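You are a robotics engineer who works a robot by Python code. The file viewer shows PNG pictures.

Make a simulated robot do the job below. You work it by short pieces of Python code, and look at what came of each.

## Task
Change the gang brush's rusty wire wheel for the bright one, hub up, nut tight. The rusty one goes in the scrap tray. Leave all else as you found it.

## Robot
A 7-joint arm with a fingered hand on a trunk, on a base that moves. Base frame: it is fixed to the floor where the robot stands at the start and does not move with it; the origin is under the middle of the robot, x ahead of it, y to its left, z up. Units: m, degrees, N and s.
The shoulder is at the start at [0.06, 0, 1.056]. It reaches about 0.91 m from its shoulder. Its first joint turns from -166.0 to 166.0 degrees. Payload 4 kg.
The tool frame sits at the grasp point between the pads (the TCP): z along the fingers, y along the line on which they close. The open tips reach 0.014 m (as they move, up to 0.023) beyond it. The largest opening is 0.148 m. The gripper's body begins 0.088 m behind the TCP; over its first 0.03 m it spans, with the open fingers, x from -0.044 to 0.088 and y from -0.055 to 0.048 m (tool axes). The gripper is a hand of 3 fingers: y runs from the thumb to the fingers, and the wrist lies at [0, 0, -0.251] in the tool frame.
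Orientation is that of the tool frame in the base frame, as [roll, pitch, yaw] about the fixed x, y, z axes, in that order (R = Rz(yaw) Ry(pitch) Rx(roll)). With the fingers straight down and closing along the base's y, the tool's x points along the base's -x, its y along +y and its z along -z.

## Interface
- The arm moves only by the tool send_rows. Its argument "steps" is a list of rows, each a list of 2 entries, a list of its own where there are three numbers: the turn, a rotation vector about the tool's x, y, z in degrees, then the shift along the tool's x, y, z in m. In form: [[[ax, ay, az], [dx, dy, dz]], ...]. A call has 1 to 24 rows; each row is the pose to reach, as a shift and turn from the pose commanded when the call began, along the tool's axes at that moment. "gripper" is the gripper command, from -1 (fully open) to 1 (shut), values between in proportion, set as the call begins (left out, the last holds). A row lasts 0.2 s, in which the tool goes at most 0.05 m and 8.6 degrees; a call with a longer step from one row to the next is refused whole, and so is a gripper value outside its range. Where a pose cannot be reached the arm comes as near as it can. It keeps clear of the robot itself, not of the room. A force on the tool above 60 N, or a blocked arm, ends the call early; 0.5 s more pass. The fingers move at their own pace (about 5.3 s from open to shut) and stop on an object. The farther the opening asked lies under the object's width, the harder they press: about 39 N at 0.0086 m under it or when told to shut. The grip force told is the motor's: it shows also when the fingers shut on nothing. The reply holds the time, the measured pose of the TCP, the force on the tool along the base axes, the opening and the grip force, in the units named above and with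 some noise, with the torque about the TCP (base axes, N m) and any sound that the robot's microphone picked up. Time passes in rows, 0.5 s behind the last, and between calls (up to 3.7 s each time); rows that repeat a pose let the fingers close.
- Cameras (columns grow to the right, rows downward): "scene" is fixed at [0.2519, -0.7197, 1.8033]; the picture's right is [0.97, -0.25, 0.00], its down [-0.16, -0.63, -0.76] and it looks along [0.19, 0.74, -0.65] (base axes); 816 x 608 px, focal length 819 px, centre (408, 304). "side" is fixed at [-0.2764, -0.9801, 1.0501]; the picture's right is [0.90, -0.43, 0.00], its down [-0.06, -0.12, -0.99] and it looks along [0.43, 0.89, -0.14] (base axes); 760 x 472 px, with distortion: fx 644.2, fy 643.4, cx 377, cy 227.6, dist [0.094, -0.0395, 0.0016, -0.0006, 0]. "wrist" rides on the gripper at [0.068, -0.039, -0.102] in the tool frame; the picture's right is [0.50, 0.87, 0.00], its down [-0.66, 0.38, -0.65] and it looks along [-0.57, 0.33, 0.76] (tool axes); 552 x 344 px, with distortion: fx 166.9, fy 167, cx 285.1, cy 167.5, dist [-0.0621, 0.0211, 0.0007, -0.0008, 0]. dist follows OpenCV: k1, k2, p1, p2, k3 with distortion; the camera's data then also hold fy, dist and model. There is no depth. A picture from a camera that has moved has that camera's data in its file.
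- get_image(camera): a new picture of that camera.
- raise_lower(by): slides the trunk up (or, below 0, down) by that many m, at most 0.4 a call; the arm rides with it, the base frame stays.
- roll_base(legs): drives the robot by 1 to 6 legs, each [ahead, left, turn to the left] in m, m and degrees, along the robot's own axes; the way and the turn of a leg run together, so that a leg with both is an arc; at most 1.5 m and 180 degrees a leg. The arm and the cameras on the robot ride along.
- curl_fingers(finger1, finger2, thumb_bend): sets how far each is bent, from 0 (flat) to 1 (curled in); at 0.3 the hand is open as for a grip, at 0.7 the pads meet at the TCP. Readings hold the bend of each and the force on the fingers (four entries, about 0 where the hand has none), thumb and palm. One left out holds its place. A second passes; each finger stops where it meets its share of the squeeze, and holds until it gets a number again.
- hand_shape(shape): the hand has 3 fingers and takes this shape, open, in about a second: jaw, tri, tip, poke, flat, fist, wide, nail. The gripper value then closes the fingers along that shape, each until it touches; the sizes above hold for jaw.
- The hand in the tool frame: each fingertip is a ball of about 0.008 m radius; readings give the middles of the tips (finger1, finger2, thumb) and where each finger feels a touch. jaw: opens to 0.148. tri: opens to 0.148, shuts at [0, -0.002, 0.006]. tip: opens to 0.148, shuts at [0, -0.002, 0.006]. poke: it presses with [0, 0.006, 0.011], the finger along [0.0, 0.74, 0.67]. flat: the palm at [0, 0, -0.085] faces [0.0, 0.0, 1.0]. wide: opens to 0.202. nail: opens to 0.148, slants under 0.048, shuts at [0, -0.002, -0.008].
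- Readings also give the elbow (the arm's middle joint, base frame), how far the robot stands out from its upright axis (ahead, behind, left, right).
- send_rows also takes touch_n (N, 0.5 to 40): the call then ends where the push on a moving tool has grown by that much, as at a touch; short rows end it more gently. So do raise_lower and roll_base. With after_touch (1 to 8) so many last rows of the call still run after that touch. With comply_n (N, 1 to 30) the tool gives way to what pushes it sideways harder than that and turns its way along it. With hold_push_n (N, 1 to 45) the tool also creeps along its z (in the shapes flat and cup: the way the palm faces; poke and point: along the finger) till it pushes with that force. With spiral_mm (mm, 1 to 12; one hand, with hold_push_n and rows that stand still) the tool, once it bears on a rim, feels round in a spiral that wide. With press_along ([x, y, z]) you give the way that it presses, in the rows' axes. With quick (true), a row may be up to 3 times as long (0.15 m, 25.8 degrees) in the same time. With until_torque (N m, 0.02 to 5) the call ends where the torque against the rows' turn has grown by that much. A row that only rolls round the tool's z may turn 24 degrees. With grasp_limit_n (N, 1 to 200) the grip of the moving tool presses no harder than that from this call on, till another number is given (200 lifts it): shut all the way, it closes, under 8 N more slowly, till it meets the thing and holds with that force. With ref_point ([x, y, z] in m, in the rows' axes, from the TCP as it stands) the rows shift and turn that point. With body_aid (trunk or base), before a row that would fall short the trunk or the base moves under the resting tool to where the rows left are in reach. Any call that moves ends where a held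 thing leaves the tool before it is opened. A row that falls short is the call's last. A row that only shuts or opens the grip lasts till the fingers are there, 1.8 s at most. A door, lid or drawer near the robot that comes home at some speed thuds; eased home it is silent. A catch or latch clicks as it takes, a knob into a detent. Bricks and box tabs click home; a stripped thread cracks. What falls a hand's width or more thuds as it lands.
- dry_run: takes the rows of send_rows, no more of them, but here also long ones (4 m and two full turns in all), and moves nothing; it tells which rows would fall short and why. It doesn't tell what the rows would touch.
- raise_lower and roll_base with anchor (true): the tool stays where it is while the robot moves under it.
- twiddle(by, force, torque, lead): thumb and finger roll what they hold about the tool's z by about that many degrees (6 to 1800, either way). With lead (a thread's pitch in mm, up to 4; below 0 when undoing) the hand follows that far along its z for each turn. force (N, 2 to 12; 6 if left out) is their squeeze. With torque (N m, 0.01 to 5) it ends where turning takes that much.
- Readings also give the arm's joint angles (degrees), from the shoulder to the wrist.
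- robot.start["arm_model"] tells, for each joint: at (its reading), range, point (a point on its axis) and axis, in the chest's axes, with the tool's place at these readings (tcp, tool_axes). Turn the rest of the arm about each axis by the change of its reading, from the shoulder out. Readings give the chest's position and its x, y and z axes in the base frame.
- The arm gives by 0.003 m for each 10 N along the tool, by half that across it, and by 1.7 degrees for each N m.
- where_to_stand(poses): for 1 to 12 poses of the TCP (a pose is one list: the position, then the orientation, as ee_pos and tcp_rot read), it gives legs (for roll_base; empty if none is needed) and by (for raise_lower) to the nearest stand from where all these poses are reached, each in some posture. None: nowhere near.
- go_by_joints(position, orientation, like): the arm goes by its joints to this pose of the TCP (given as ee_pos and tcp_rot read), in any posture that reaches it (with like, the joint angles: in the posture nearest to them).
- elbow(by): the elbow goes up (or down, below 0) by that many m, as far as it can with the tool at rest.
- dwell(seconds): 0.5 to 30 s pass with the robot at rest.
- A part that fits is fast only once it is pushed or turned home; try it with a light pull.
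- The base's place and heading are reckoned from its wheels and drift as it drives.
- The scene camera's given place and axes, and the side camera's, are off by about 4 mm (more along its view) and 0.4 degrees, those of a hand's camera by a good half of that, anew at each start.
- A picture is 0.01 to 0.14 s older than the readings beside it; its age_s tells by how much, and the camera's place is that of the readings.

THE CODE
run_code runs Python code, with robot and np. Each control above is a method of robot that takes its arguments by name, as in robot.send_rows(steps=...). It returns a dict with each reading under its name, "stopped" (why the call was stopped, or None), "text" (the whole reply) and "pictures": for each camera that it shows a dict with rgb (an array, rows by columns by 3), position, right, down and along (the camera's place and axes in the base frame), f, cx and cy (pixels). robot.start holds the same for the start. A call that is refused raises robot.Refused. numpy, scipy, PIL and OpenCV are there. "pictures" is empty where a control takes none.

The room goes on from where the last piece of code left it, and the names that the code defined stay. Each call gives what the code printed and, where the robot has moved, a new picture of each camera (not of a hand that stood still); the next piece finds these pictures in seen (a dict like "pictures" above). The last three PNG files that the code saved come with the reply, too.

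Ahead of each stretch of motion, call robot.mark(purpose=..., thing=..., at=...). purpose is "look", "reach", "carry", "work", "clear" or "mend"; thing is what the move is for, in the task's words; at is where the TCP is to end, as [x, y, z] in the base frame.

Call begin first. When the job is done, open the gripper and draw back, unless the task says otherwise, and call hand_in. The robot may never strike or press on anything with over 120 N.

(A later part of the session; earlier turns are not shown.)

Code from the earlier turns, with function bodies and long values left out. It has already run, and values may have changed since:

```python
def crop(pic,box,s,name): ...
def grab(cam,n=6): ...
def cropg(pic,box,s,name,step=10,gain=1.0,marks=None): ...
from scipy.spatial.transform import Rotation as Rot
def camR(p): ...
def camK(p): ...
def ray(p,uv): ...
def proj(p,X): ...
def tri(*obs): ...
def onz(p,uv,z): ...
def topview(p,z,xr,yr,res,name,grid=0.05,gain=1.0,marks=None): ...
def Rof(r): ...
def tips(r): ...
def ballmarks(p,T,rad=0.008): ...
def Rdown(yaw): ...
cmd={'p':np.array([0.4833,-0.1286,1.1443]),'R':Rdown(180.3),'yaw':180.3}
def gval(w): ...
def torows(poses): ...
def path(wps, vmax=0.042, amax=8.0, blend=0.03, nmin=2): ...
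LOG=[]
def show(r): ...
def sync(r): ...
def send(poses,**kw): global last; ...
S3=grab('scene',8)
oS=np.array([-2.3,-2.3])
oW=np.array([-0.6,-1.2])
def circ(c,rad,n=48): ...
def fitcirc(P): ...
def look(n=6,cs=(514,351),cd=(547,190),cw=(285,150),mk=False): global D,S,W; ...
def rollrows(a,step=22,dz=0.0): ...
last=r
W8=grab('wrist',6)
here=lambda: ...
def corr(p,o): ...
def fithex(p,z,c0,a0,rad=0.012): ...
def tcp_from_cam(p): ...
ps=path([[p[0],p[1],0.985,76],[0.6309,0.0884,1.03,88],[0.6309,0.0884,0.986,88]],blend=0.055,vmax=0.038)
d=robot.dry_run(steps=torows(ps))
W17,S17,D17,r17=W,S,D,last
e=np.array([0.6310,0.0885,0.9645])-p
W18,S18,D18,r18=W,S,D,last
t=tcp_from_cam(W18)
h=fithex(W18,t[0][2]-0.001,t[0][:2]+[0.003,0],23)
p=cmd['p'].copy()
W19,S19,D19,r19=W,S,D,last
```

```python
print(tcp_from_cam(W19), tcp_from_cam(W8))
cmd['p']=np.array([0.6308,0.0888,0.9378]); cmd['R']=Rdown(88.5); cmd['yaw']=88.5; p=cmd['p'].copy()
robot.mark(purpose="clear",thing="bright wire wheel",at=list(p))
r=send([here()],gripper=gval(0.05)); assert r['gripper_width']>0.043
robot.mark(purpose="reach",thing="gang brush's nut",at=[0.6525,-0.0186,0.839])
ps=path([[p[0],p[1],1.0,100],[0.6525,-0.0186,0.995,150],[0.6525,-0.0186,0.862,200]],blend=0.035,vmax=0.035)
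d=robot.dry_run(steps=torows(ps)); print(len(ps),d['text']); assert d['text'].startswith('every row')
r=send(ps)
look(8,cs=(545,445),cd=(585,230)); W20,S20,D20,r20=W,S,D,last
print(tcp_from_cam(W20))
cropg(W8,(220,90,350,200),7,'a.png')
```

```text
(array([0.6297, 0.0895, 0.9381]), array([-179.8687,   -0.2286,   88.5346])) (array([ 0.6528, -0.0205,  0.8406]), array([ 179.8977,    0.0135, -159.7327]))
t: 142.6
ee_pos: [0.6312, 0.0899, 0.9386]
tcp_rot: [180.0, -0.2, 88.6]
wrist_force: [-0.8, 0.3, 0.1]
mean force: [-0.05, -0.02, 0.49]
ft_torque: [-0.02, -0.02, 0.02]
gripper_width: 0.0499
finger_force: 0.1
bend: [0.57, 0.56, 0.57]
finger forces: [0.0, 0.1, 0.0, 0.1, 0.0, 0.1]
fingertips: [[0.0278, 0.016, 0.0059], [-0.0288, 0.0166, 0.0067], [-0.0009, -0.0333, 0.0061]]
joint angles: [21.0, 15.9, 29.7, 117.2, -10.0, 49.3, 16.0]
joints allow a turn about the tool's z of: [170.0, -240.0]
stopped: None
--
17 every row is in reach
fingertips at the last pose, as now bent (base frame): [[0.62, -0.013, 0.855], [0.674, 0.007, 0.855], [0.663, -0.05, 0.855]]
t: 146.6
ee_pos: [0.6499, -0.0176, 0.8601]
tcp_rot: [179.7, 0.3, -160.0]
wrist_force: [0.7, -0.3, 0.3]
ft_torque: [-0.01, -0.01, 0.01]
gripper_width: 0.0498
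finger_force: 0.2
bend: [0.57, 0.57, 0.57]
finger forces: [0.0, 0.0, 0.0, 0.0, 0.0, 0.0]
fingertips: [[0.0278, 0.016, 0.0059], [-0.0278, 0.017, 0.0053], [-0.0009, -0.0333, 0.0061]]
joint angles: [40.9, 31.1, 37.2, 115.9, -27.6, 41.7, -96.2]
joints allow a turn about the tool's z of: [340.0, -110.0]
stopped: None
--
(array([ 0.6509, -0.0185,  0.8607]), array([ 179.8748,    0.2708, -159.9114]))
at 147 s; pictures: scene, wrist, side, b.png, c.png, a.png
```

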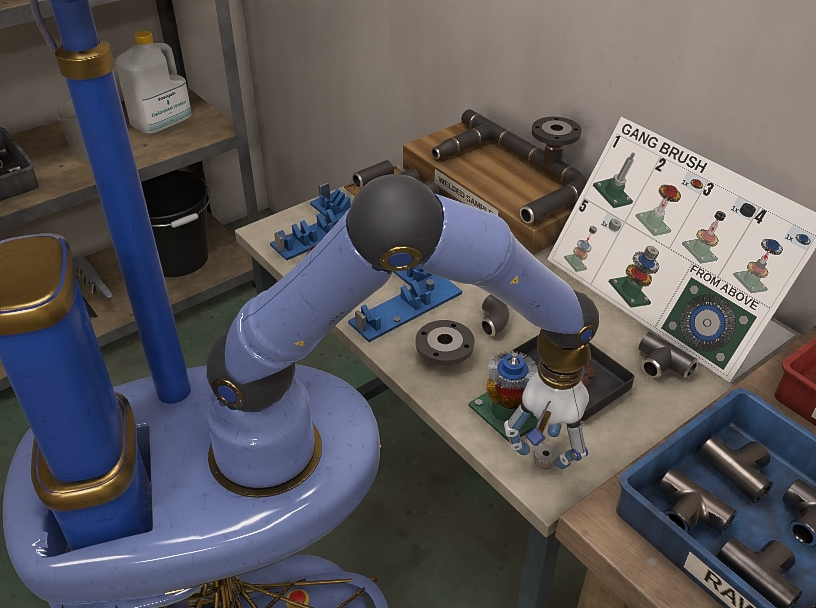

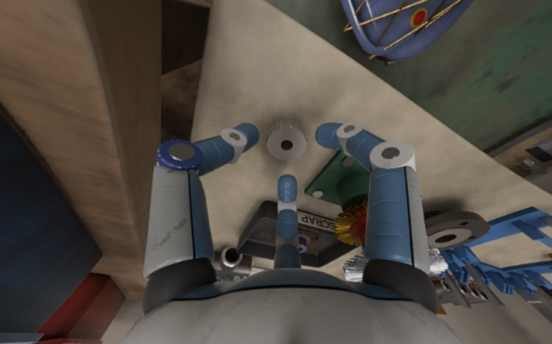

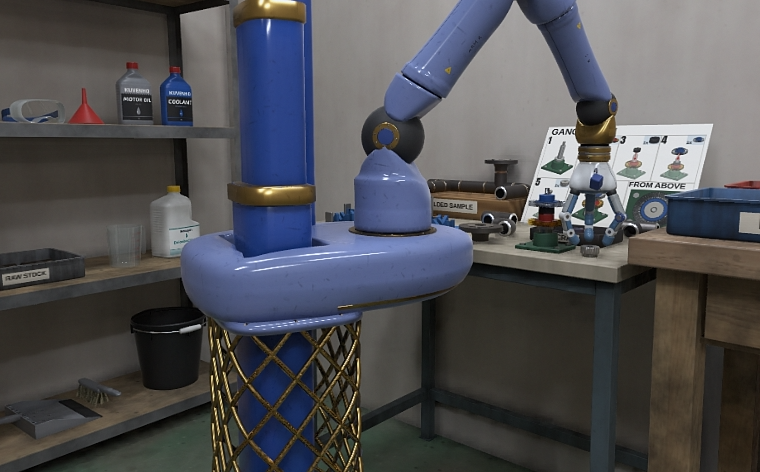

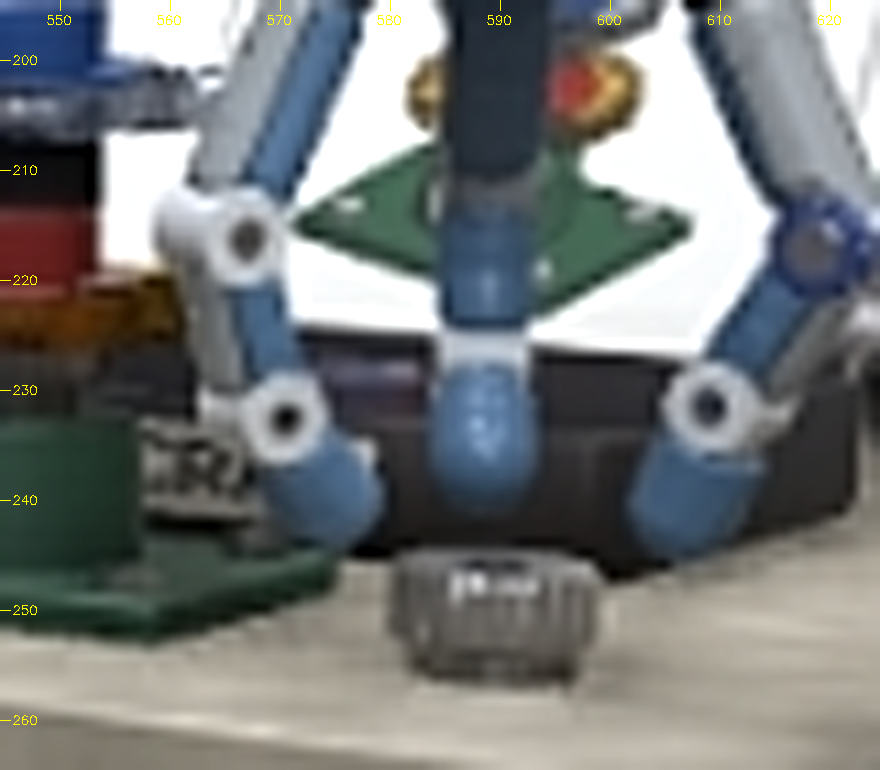

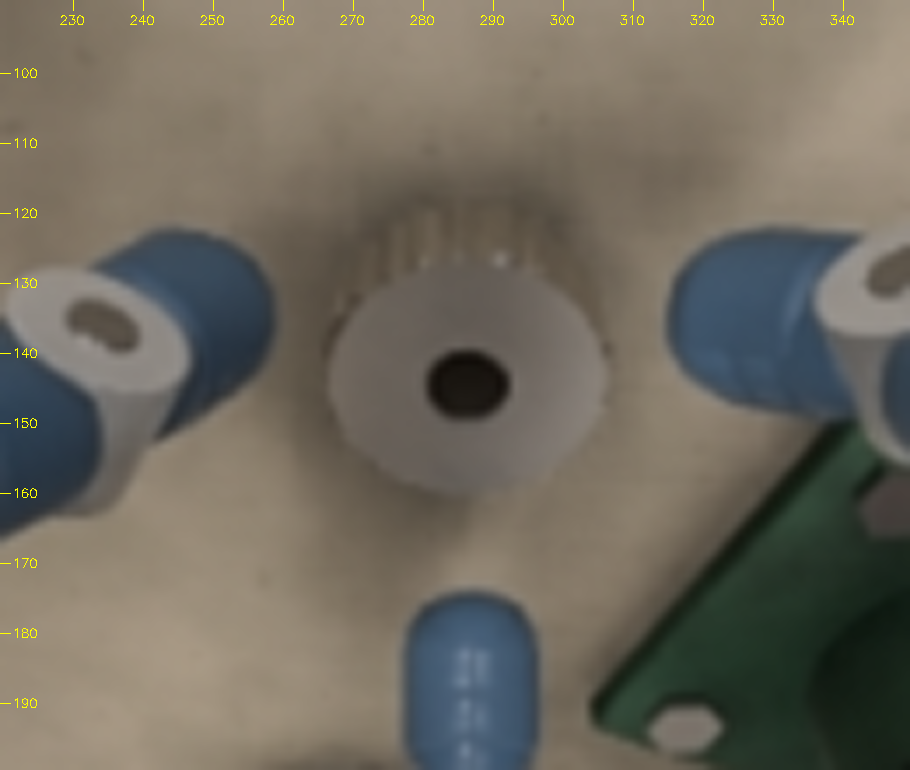

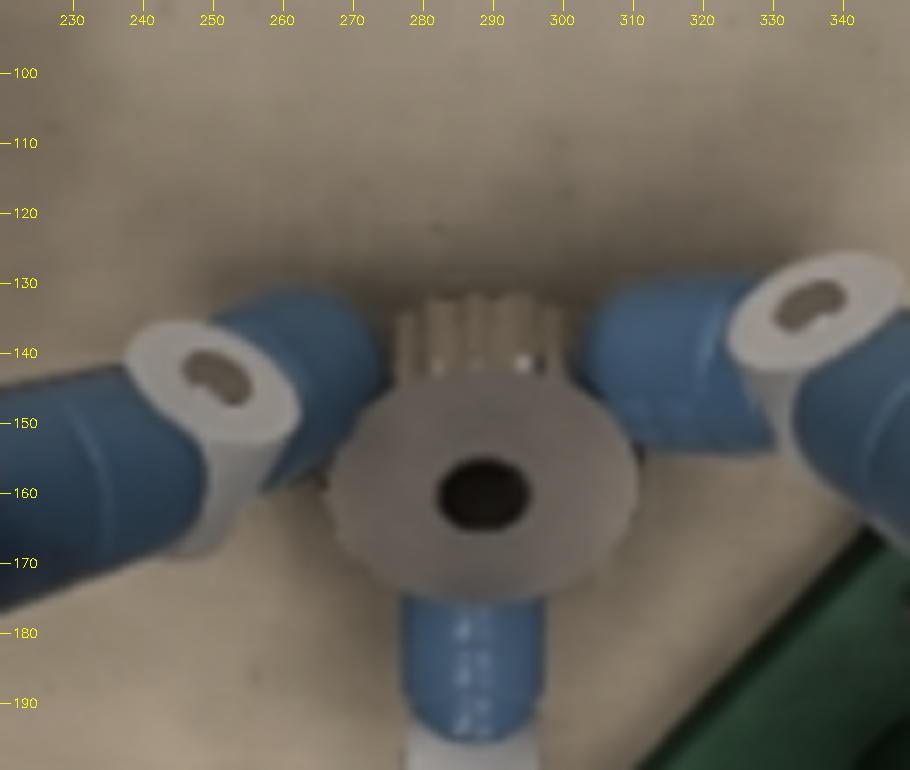

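```python
cmd['p']=np.array([0.6515,-0.0182,0.8612])
r=send(path([[0.6519,-0.0184,0.8395,200]],vmax=0.012),gripper=gval(0.044))
assert not r['stopped'] and np.linalg.norm(np.array(r['ee_pos'])-[0.6519,-0.0184,0.8395])<0.003
r=send([here(),here()],gripper=1,grasp_limit_n=14)
W21=grab('wrist',6); r21=last; cropg(W21,(220,90,350,200),7,'d.png')
assert min(np.array(r['finger forces'])[[0,1,4]])>7
robot.mark(purpose="carry",thing="gang brush's nut",at=[0.6312,0.089,0.962])
p=cmd['p'].copy()
ps=path([[p[0],p[1],1.005,205],[0.6312,0.089,1.012,210],[0.6312,0.089,0.980,210]],blend=0.04,vmax=0.033)
d=robot.dry_run(steps=torows(ps)); print(len(ps),d['text']); assert d['text'].startswith('every row')
r=send(ps)
look(8); W22,S22,D22,r22=W,S,D,last
print(tcp_from_cam(W22))
```

```text
t: 147.8
ee_pos: [0.6515, -0.0202, 0.838]
tcp_rot: [179.7, 0.2, -160.1]
wrist_force: [-0.2, 0.4, -0.3]
ft_torque: [0.0, -0.01, 0.02]
gripper_width: 0.0437
finger_force: 0.0
bend: [0.58, 0.58, 0.58]
finger forces: [0.1, 0.0, 0.0, 0.0, 0.1, 0.0]
fingertips: [[0.0264, 0.0153, 0.0065], [-0.0252, 0.0145, 0.0065], [-0.0002, -0.0299, 0.0063]]
joint angles: [39.3, 33.8, 35.0, 116.1, -30.0, 39.0, -94.6]
joints allow a turn about the tool's z of: [350.0, -100.0]
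stopped: None
--
t: 149.3
ee_pos: [0.6517, -0.0202, 0.8379]
tcp_rot: [179.8, 0.3, -160.1]
wrist_force: [-0.3, -0.2, -0.3]
mean force: [0.04, -0.04, 0.07]
ft_torque: [0.0, 0.02, -0.02]
gripper_width: 0.0298
finger_force: 14.6
bend: [0.62, 0.62, 0.62]
finger forces: [12.7, 13.0, 0.0, 0.0, 12.3, 0.1]
fingertips: [[0.021, 0.0112, 0.0049], [-0.0197, 0.0127, 0.0056], [0.0006, -0.0211, 0.0048]]
touch: [[0.017, 0.0088, 0.0051], [-0.0151, 0.0088, 0.0062], [-0.0001, -0.0161, 0.0047]]
joint angles: [39.3, 33.8, 35.0, 116.1, -30.0, 38.9, -94.5]
joints allow a turn about the tool's z of: [350.0, -100.0]
stopped: None
--
11 every row is in reach
fingertips at the last pose, as now bent (base frame): [[0.608, 0.088, 0.975], [0.643, 0.109, 0.974], [0.642, 0.07, 0.975]]
t: 152.0
ee_pos: [0.6325, 0.0872, 0.9788]
tcp_rot: [-180.0, 0.2, -149.9]
wrist_force: [-0.2, -0.9, -1.4]
ft_torque: [0.02, -0.03, -0.02]
gripper_width: 0.0297
finger_force: 14.5
bend: [0.62, 0.62, 0.62]
finger forces: [12.6, 14.1, 0.0, 0.0, 11.8, 0.0]
fingertips: [[0.0205, 0.0124, 0.0049], [-0.0197, 0.0127, 0.0056], [0.0006, -0.0211, 0.0048]]
touch: [[0.0159, 0.0091, 0.0056], [-0.0161, 0.0094, 0.0063], [0.0, -0.0152, 0.005]]
joint angles: [39.0, 15.5, 50.5, 113.6, -14.3, 57.0, -101.4]
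joints allow a turn about the tool's z of: [280.0, -120.0]
stopped: None
--
(array([0.6347, 0.0859, 0.979 ]), array([-179.7977,    0.2373, -149.8888]))
at 152 s; pictures: scene, wrist, side, a.png, b.png, c.png
```

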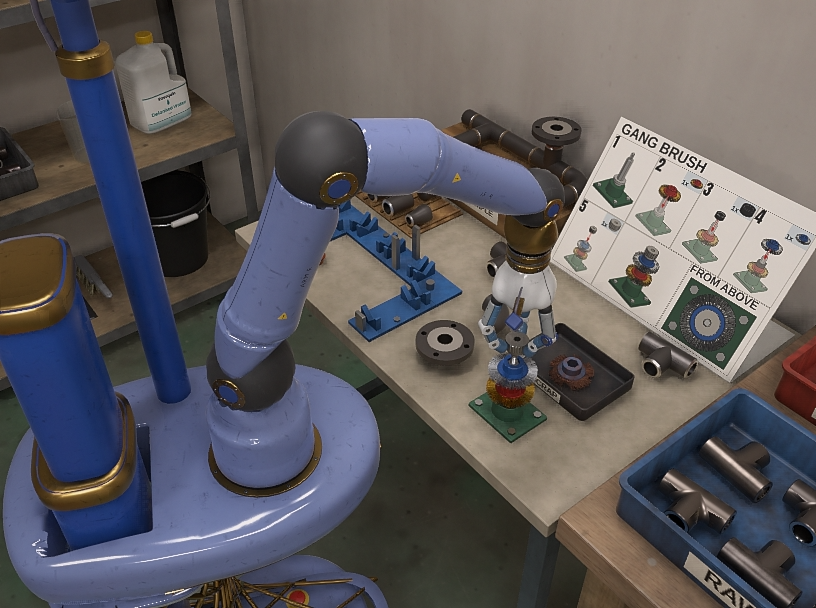

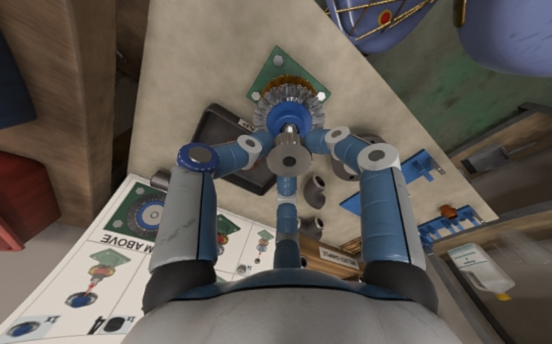

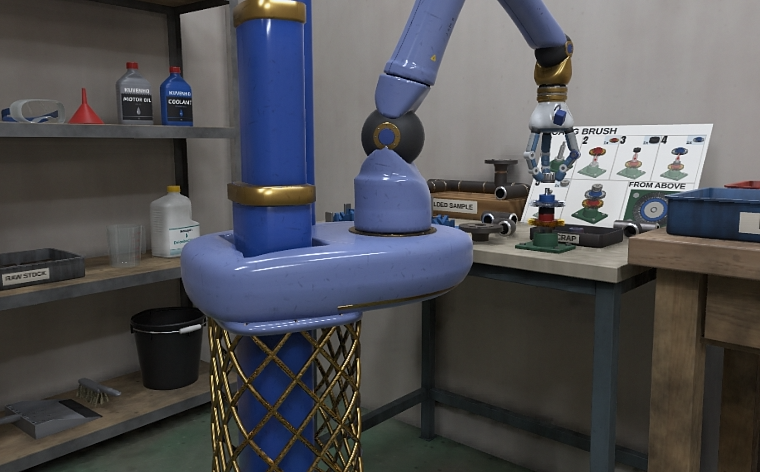

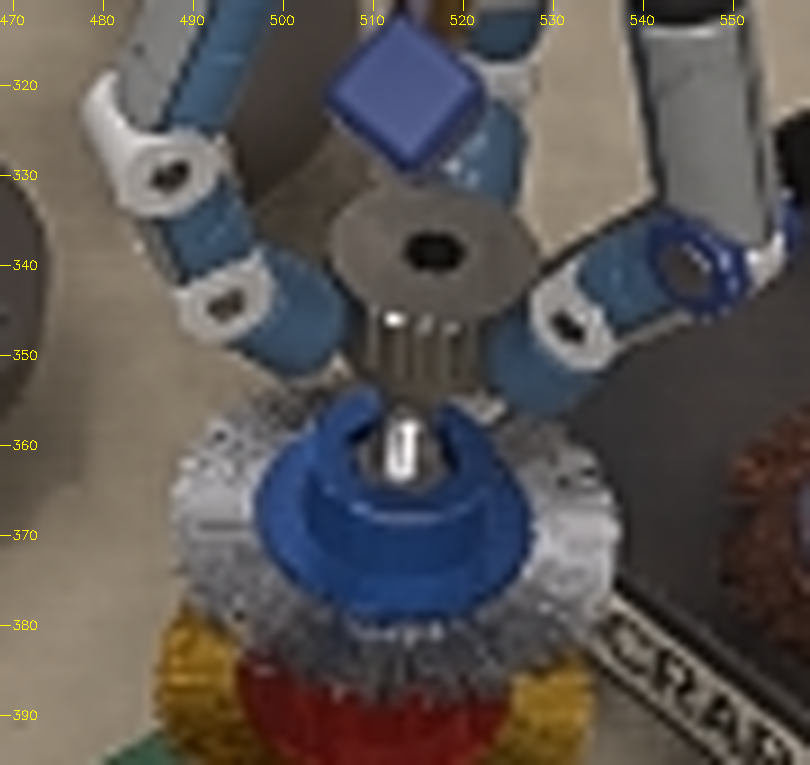

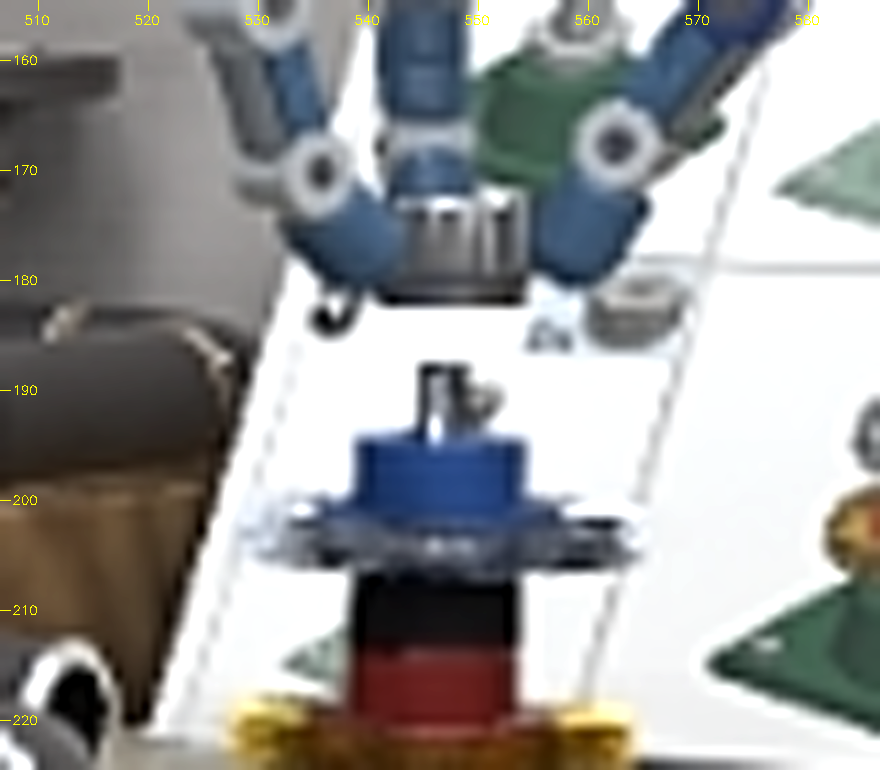

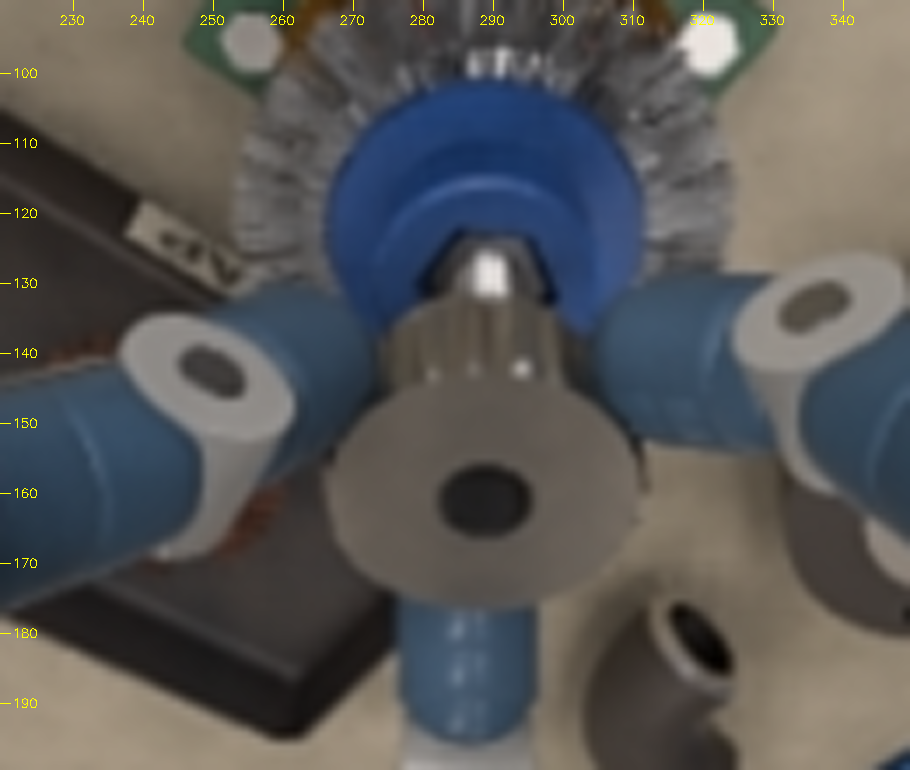

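```python
def darkc(p,uv,rx,ry):
    g=p['rgbf'].mean(2); u0,v0=uv
    for it in range(3):
        U,V=np.meshgrid(np.arange(int(u0)-12,int(u0)+13),np.arange(int(v0)-12,int(v0)+13))
        e=((U-u0)/rx)**2+((V-v0)/ry)**2; G=g[V,U]
        hi=np.median(G[(e>1)&(e<1.8)]); lo=np.percentile(G[e<.3],70)
        w=np.clip((hi-G)/(hi-lo),0,1)*(e<1); w[w<.15]=0
        u0,v0=(w*U).sum()/w.sum(),(w*V).sum()/w.sum()
    return np.array([u0,v0])
a0=darkc(S3,(514.4,351),5,4); a1=darkc(S22,(516.9,338.4),5,4); print(a0,a1)
print(D22['rgbf'].mean(2)[170:185,538:558].round().astype(int))
for dz in (0.0245,0.0255): print(dz,onz(S22,a1-oS,0.9565+dz)-onz(S3,a0-oS,0.9565))
n=darkc(W22,(288.9,161),9,7); q=corr(W22,oW)
fl=fitcirc([onz(q,u,0.9361) for u in [(289.3,114.6),(273.3,128),(305,128),(277.5,120),(301,120)]]); print(fl)
print(n,onz(q,n,0.9815), onz(q,(289.2,131),0.9361))
```

```text
[514.3138 350.811 ] [516.7643 338.559 ]
[[157 196 235 134  86  62  71  91  94  82  77  79  64  56  62  70  73  77  79  81]
 [148 138 210 166  74  61  72  98  96  80  78  72  94  84  48  48  55  62  68  74]
 [142  91 117 174  54  61  68  80  93  82  78  72 136 203 187 150 111  66  60  70]
 [112  87  86 103  70 128 115 128 199 240 199 170 148 176 203 106 122  56  64  73]
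 [ 87  82  85  92  83  85  68  60 142  76  97 158 123 121  53  68 116  58  70  72]
 [ 73  78  82  88  97  96  71  74 116  84  99 150 104 132  59  76 116  59  72  73]
 [ 69  74  79  84  88  88  69  82 102  88 101 127  86 138  60  75 109  59  75  74]
 [ 65  68  73  80  82  78  67  76  88  89 101 111  78 129  60  73 101  51  68  75]
 [ 59  61  65  74  72  71  67  77  85  92 102 105  77 118  62  73  95  42  50  62]
 [ 55  62  64  61  60  72  66  70  76  81  89  89  73 105  71  74  70  60  48  38]
 [ 41  49  50  49  56  54  54  53  55  59  63  65  59  60  52  45  48 154 155  76]
 [ 89  48  88  37  39  51  59  65  75  80  91  91  74  64  58  45  82 201 218 189]
 [114  86 177  99  22  33  39  46  55  64  73  73  56  46  38  28  92 199 204 205]
 [ 47 125 234 240 242 245 245 243 242 240 240 241 242 243 245 241 237 214 199 205]
 [ 53 183 229 220 221 221 221 221 222 222 220 221 222 222 221 222 223 162 135 179]]
0.0245 [0.0016 0.0001 0.0245]
0.0255 [ 0.0011 -0.0009  0.0255]
(array([0.6304, 0.0892, 0.0152]), np.float64(0.0003177974546495453))
[288.866  161.0376] [0.6321 0.0903 0.9815] [0.6309 0.0903 0.9361]
at 152 s; pictures: none, as the robot has not moved
```

```python
cmd['p']=np.array([0.6325,0.0875,0.9788]); p=cmd['p'].copy()
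r=send([np.r_[p+[-0.0014*min(1,2*k),0.0001,-0.009*k],210] for k in (.33,.67,1)],touch_n=3)
look(8); W23,S23,D23,r23=W,S,D,last
a1=darkc(S23,(515.5,343),5,4); print(a1)
print(D23['rgbf'].mean(2)[183:191,538:558].round().astype(int))
for dz in (0.014,0.015,0.016): print(dz,onz(S23,a1-oS,0.9565+dz)-onz(S3,a0-oS,0.9565))
```

```text
t: 153.0
ee_pos: [0.6309, 0.0883, 0.9677]
tcp_rot: [-179.8, 0.3, -150.0]
wrist_force: [0.2, 0.1, -1.3]
ft_torque: [-0.04, -0.01, 0.02]
gripper_width: 0.0297
finger_force: 13.4
bend: [0.62, 0.62, 0.62]
finger forces: [12.5, 14.1, 0.1, 0.1, 11.8, 0.0]
fingertips: [[0.0205, 0.0124, 0.0049], [-0.0197, 0.0127, 0.0056], [0.0006, -0.0211, 0.0048]]
touch: [[0.0165, 0.0093, 0.0052], [-0.0163, 0.0094, 0.0051], [0.0003, -0.017, 0.0057]]
joint angles: [38.6, 16.2, 50.1, 114.8, -15.1, 55.4, -100.7]
joints allow a turn about the tool's z of: [280.0, -120.0]
stopped: None
--
[514.9485 343.5109]
[[ 58  62  67  65  62  68  65  75  96  87 105  81 108  63  64  95  37  34  49  59]
 [ 55  59  55  53  52  55  56  52  74  61  77  67  77  60  50  60  74  63  32  42]
 [ 29  36  40  32  33  50  60  67  71  74  72  62  55  50  41  62 183 162  95  50]
 [156 128  38   8  22  47  68  88 105 110 105  82  64  47  35  54 158 135 149 128]
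 [231 217 191 164 162 144 151 100  97 104  95 100 141 142 140 160 197 214 214 215]
 [219 221 227 231 230 232 223  53   1   8  17 125 242 237 232 228 224 222 221 220]
 [217 217 218 220 218 221 223  54  11  15  15 121 215 205 220 220 217 217 217 216]
 [217 216 218 218 215 218 221  57   5  16  10  64 129 142 170 224 218 217 217 216]]
0.014 [0.0001 0.001  0.014 ]
0.015 [-0.0004  0.      0.015 ]
0.016 [-0.0008 -0.0009  0.016 ]
at 153 s; pictures: scene, wrist, side, a.png, b.png, c.png
```

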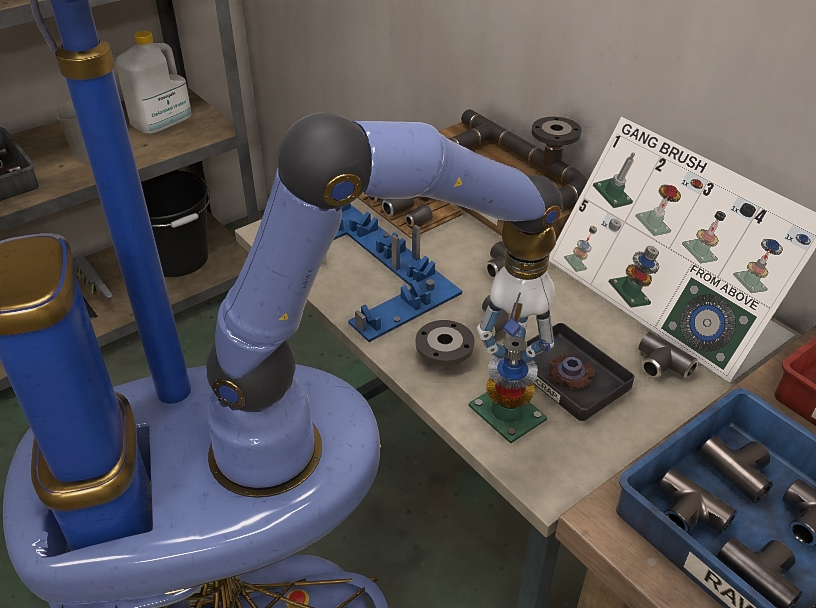

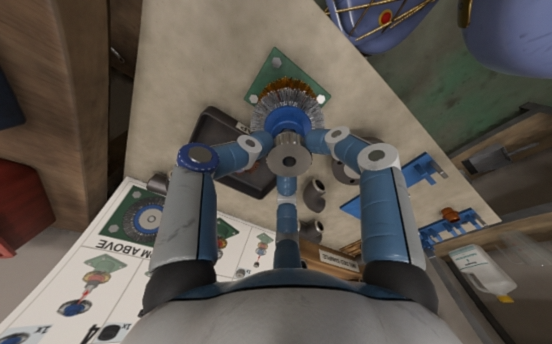

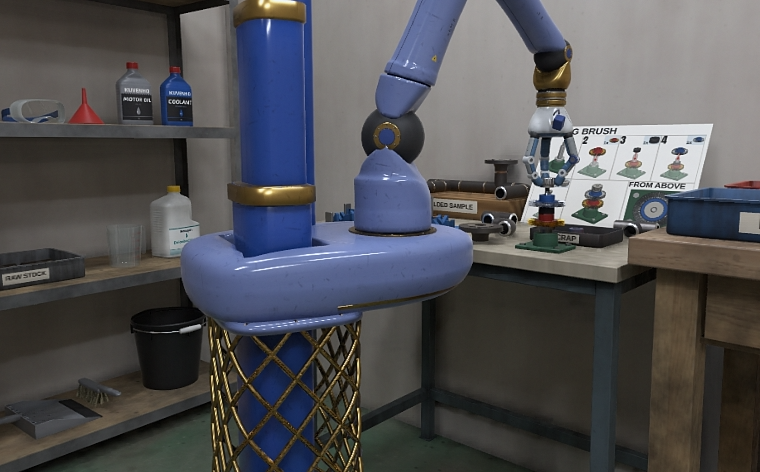

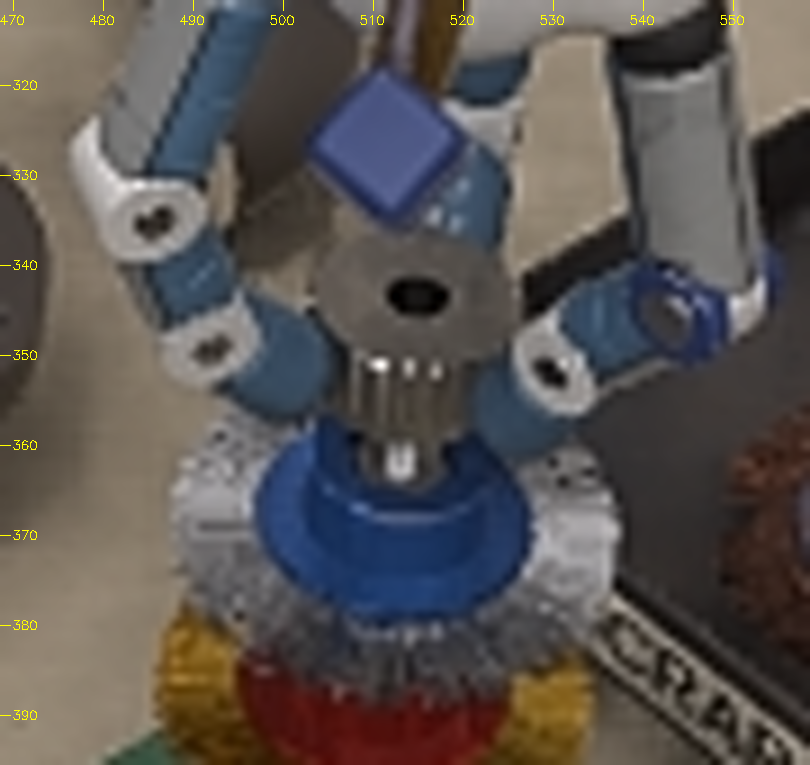

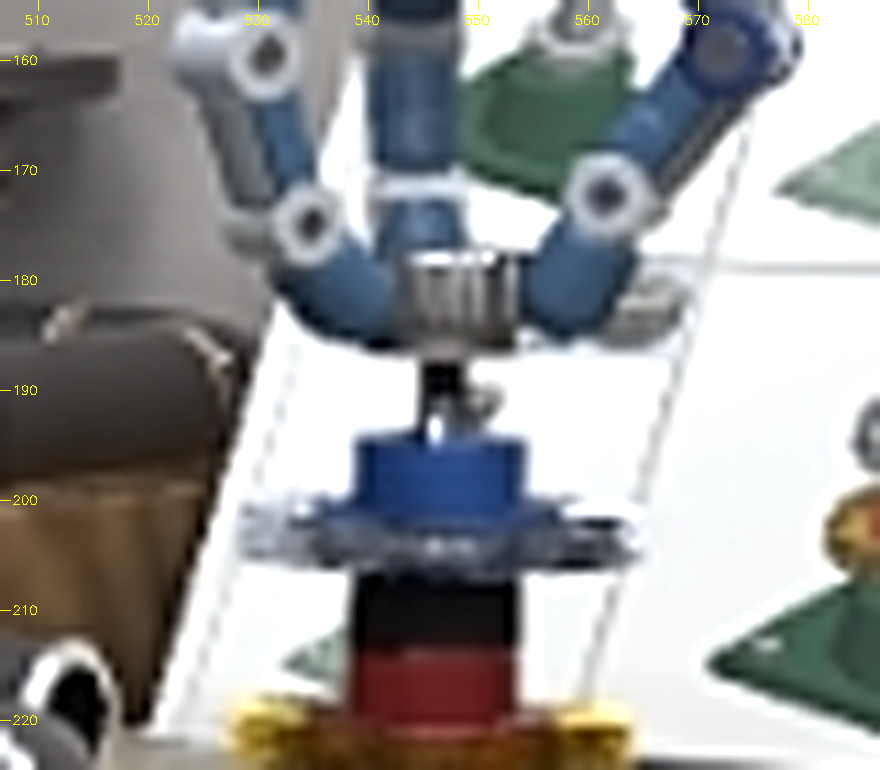

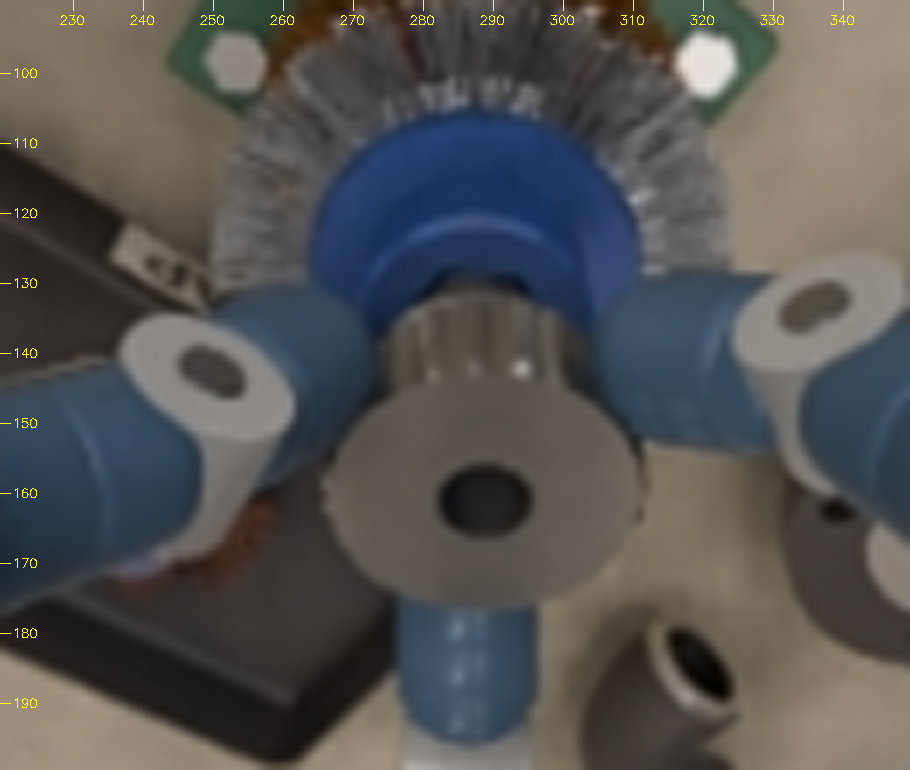

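```python
p=cmd['p'].copy()
r=send([np.r_[p+[0.0004,-0.0002,-0.0016*i],210] for i in range(1,9)],touch_n=3.5)
look(8); W24,S24,D24,r24=W,S,D,last
print(D24['rgbf'].mean(2)[186:196,538:558].round().astype(int))
```

```text
t: 155.1
ee_pos: [0.6314, 0.0871, 0.9599]
tcp_rot: [-179.8, 0.2, -149.8]
wrist_force: [1.7, -3.5, -0.9]
ft_torque: [-0.04, -0.03, 0.0]
gripper_width: 0.0301
finger_force: 14.2
bend: [0.62, 0.62, 0.62]
finger forces: [12.3, 13.0, 0.0, 0.0, 13.8, 0.0]
fingertips: [[0.0213, 0.0115, 0.0046], [-0.0202, 0.0117, 0.0049], [-0.0007, -0.0205, 0.0059]]
touch: [[0.0159, 0.0085, 0.005], [-0.0149, 0.0085, 0.0047], [-0.0004, -0.0162, 0.0061]]
joint angles: [37.9, 17.0, 49.5, 115.6, -16.1, 54.0, -99.8]
joints allow a turn about the tool's z of: [290.0, -120.0]
stopped in row 8: the force on the tool changed by as much as was asked; the commanded pose now lies on the row's line, as far along as the tool got
stopped: stopped in row 8: the force on the tool changed by as much as was asked; the commanded pose now lies on the row's line, as far along as the tool got
--
[[ 63  68  75  81  77  78  63  88  67  96  94 101  72 147  60  93  56  56  69  77]
 [ 58  60  68  72  68  78  63  87  64  98  90  99  81 110  64  87  44  39  54  65]
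 [ 57  60  59  56  56  69  56  73  56  96  86  89  81  93  67  73  42  36  27  42]
 [ 30  41  42  54  33  35  40  39  38  49  59  57  61  61  54  56 133 207  90  60]
 [109 110  38  26  30  46  61  67  82  94  99  89  80  67  65  72 153 236 224 188]
 [227 228 165 135 103  84  98  65  74  85  91  83  76  58  82 114 185 224 222 227]
 [219 223 227 229 225 227 206  57  97  68  45  52  72  82 208 227 222 219 217 218]
 [220 223 226 227 225 229 182  47  14  20  43  61  81 176 241 230 225 220 217 216]
 [224 175 144 139 116  95  52  26  39  40  72  83  92 128 158 158 184 219 218 216]
 [224  98  34  53  57  59  56  56 100  92  92  90  82  57  56  45  93 205 220 216]]
at 155 s; pictures: scene, wrist, side, a.png, b.png, c.png
```

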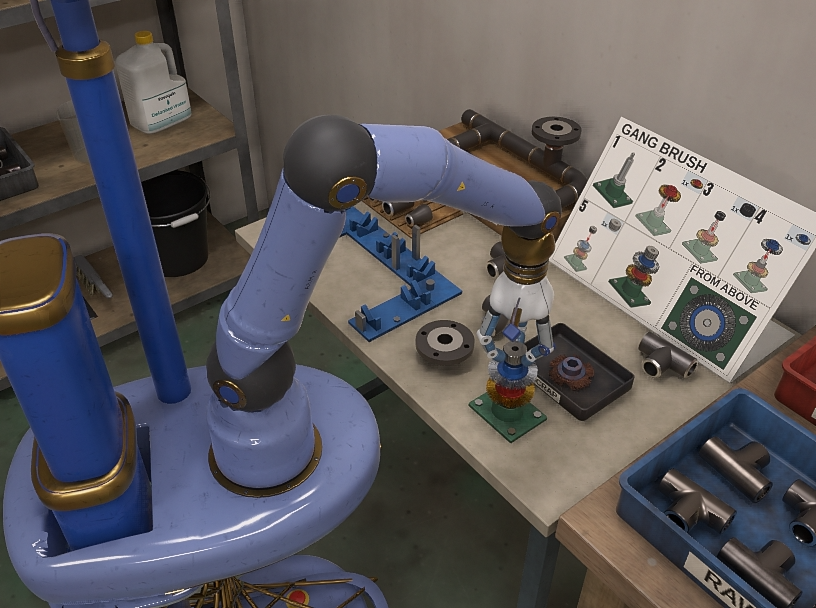

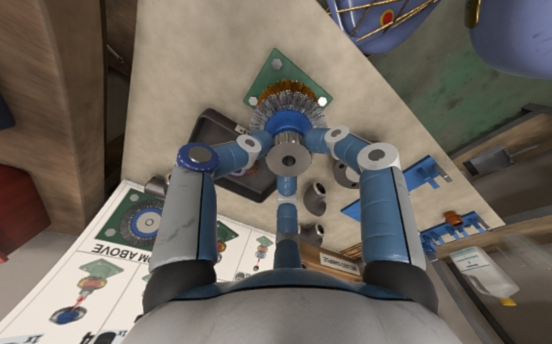

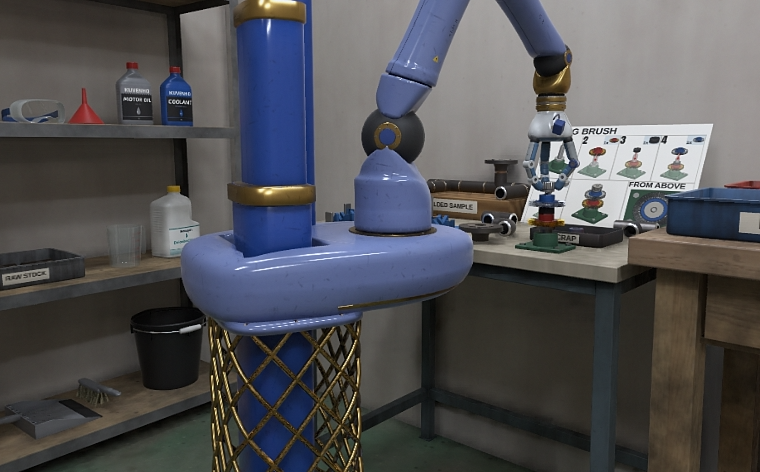

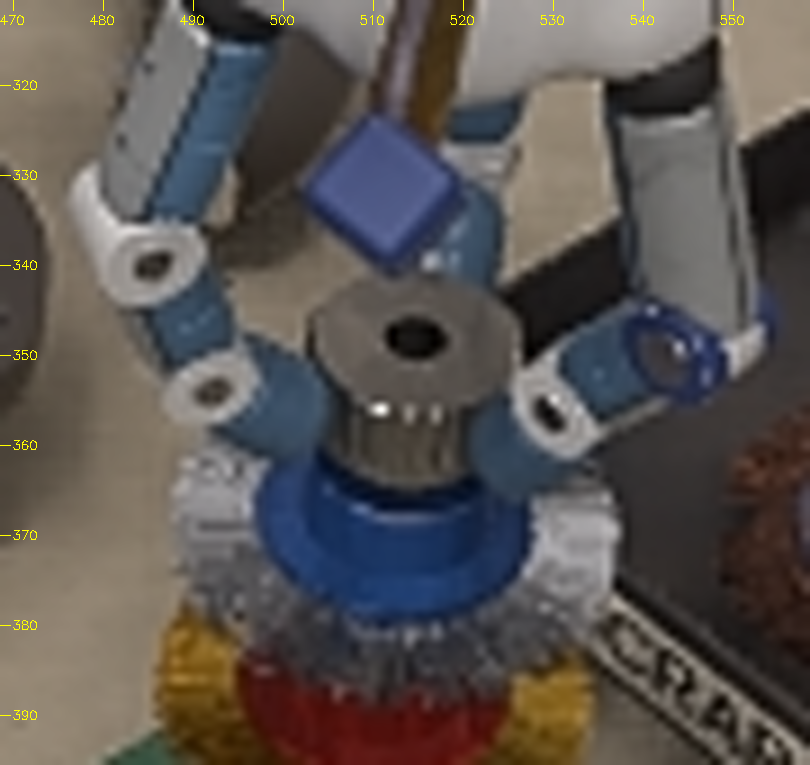

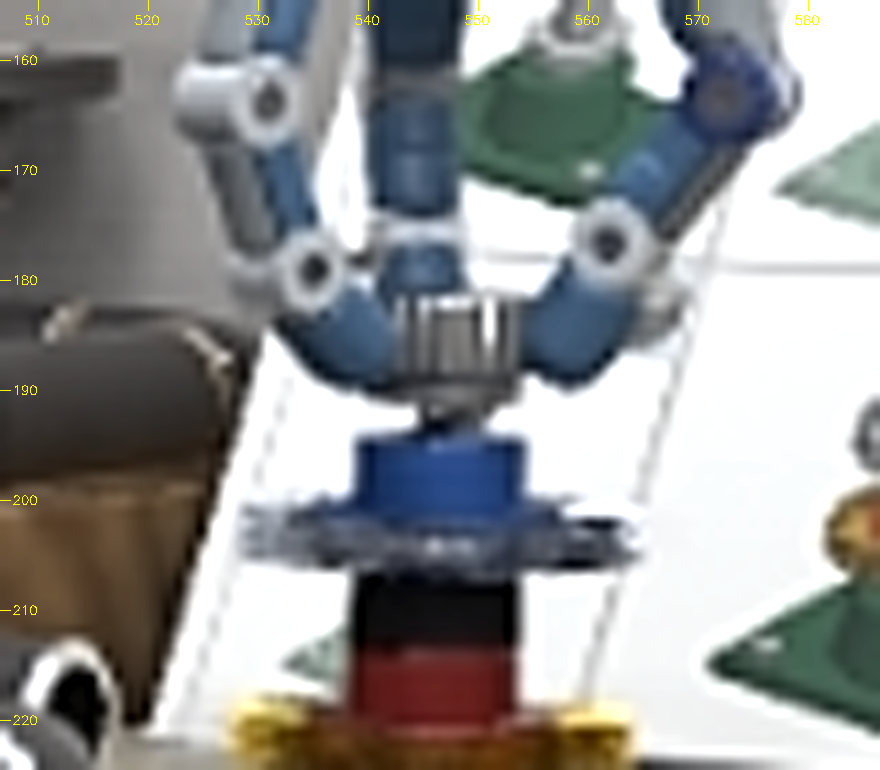

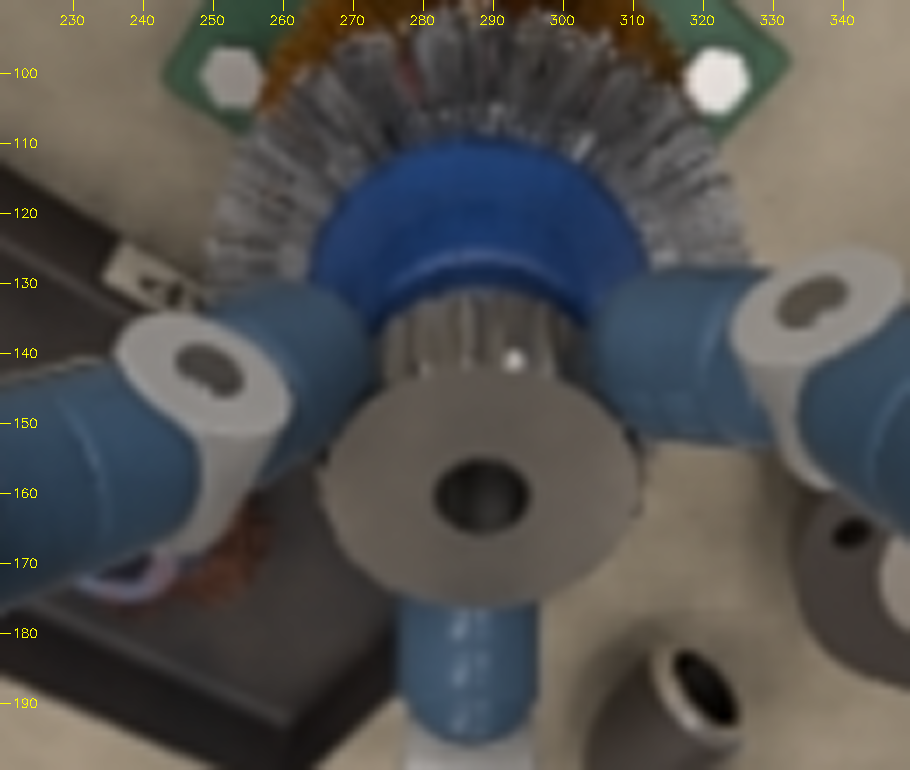

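```python
robot.mark(purpose="work",thing="gang brush's nut",at=[0.6314,0.088,0.954])
r=robot.twiddle(by=1800,force=6,torque=0.15,lead=1.5); last=r; LOG.append(r); show(r); sync(r)
look(8); W25,S25,D25,r25=W,S,D,last
print(D25['rgbf'].mean(2)[181:196,536:558].round().astype(int))
```

```text
t: 217.1
ee_pos: [0.6293, 0.0894, 0.9529]
tcp_rot: [-179.9, 0.2, -61.2]
wrist_force: [0.8, -0.1, -0.5]
mean force: [0.29, 0.08, -0.61]
ft_torque: [0.01, -0.02, 0.01]
gripper_width: 0.0411
finger_force: 0.1
bend: [0.59, 0.59, 0.59]
finger forces: [0.0, 0.1, 0.1, 0.0, 0.0, 0.0]
fingertips: [[0.0246, 0.0146, 0.0062], [-0.0253, 0.0138, 0.0057], [0.0005, -0.028, 0.0065]]
joint angles: [-17.9, 12.8, -14.4, 116.1, 4.3, 51.4, 152.7]
fingers rolled: 1350.0
strokes: 8
stopped: None
--
[[ 95  69  81  42 192 220 214 214 214 214 215 216 230 162  66  67  79  91  86  64 100 129]
 [147 200 111  58 201 221 215 215 215 216 216 219 220 125  60  73  93  84  77  65 120 116]
 [ 20 164  50 136 235 226 222 221 222 223 224 228 195  81  56  67  96  83  73  60 119 102]
 [ 15  43  53 127 167 145 170 154 158 138 143 141 143 112 104 114 110  80  85  75 113 125]
 [115 125 119  36  56  50 185 135 165  98 102 101 133 108  88 148 192  69  90  76 105 127]
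 [195 242 152  36  51  38 159  55 112  72  86  80  91  74  63 128  98  49  66  54  84 101]
 [ 79 223 139  34  54  44 140  42  85  70  88  83  77  71  61 135  43  57  57  49  62  67]
 [ 52 199 139  32  53  45 114  46  81  68  87  84  69  70  59 122  83  59  54  50  55  57]
 [ 41 202 135  27  49  45 101  49  79  67  86  83  66  68  58 104  65  58  56  55  53  52]
 [ 66 222 155  45  38  45  97  53  80  68  86  82  70  70  60  89  57  61  59  53  51  51]
 [193 224 213 168  63  45  62  43  41  38  36  48  44  40  35  48  37  51  55  49  48  49]
 [228 213 219 225  73  42  50  56  65  66  67  70  66  61  53  49  48  39  44  48  48  44]
 [215 210 218 224  74  46  53  59  69  75  81  83  78  72  64  58  54  41  32  30  31  24]
 [211 214 221 177  66  54  59  59  68  71  84  82  78  70  63  47  52  57  73  81  81  78]
 [211 214 218  98  36  54  58  59  61  61  83  78  74  69  62  30  43  42 104 210 222 217]]
at 217 s; pictures: scene, wrist, side, a.png, b.png, c.png
```

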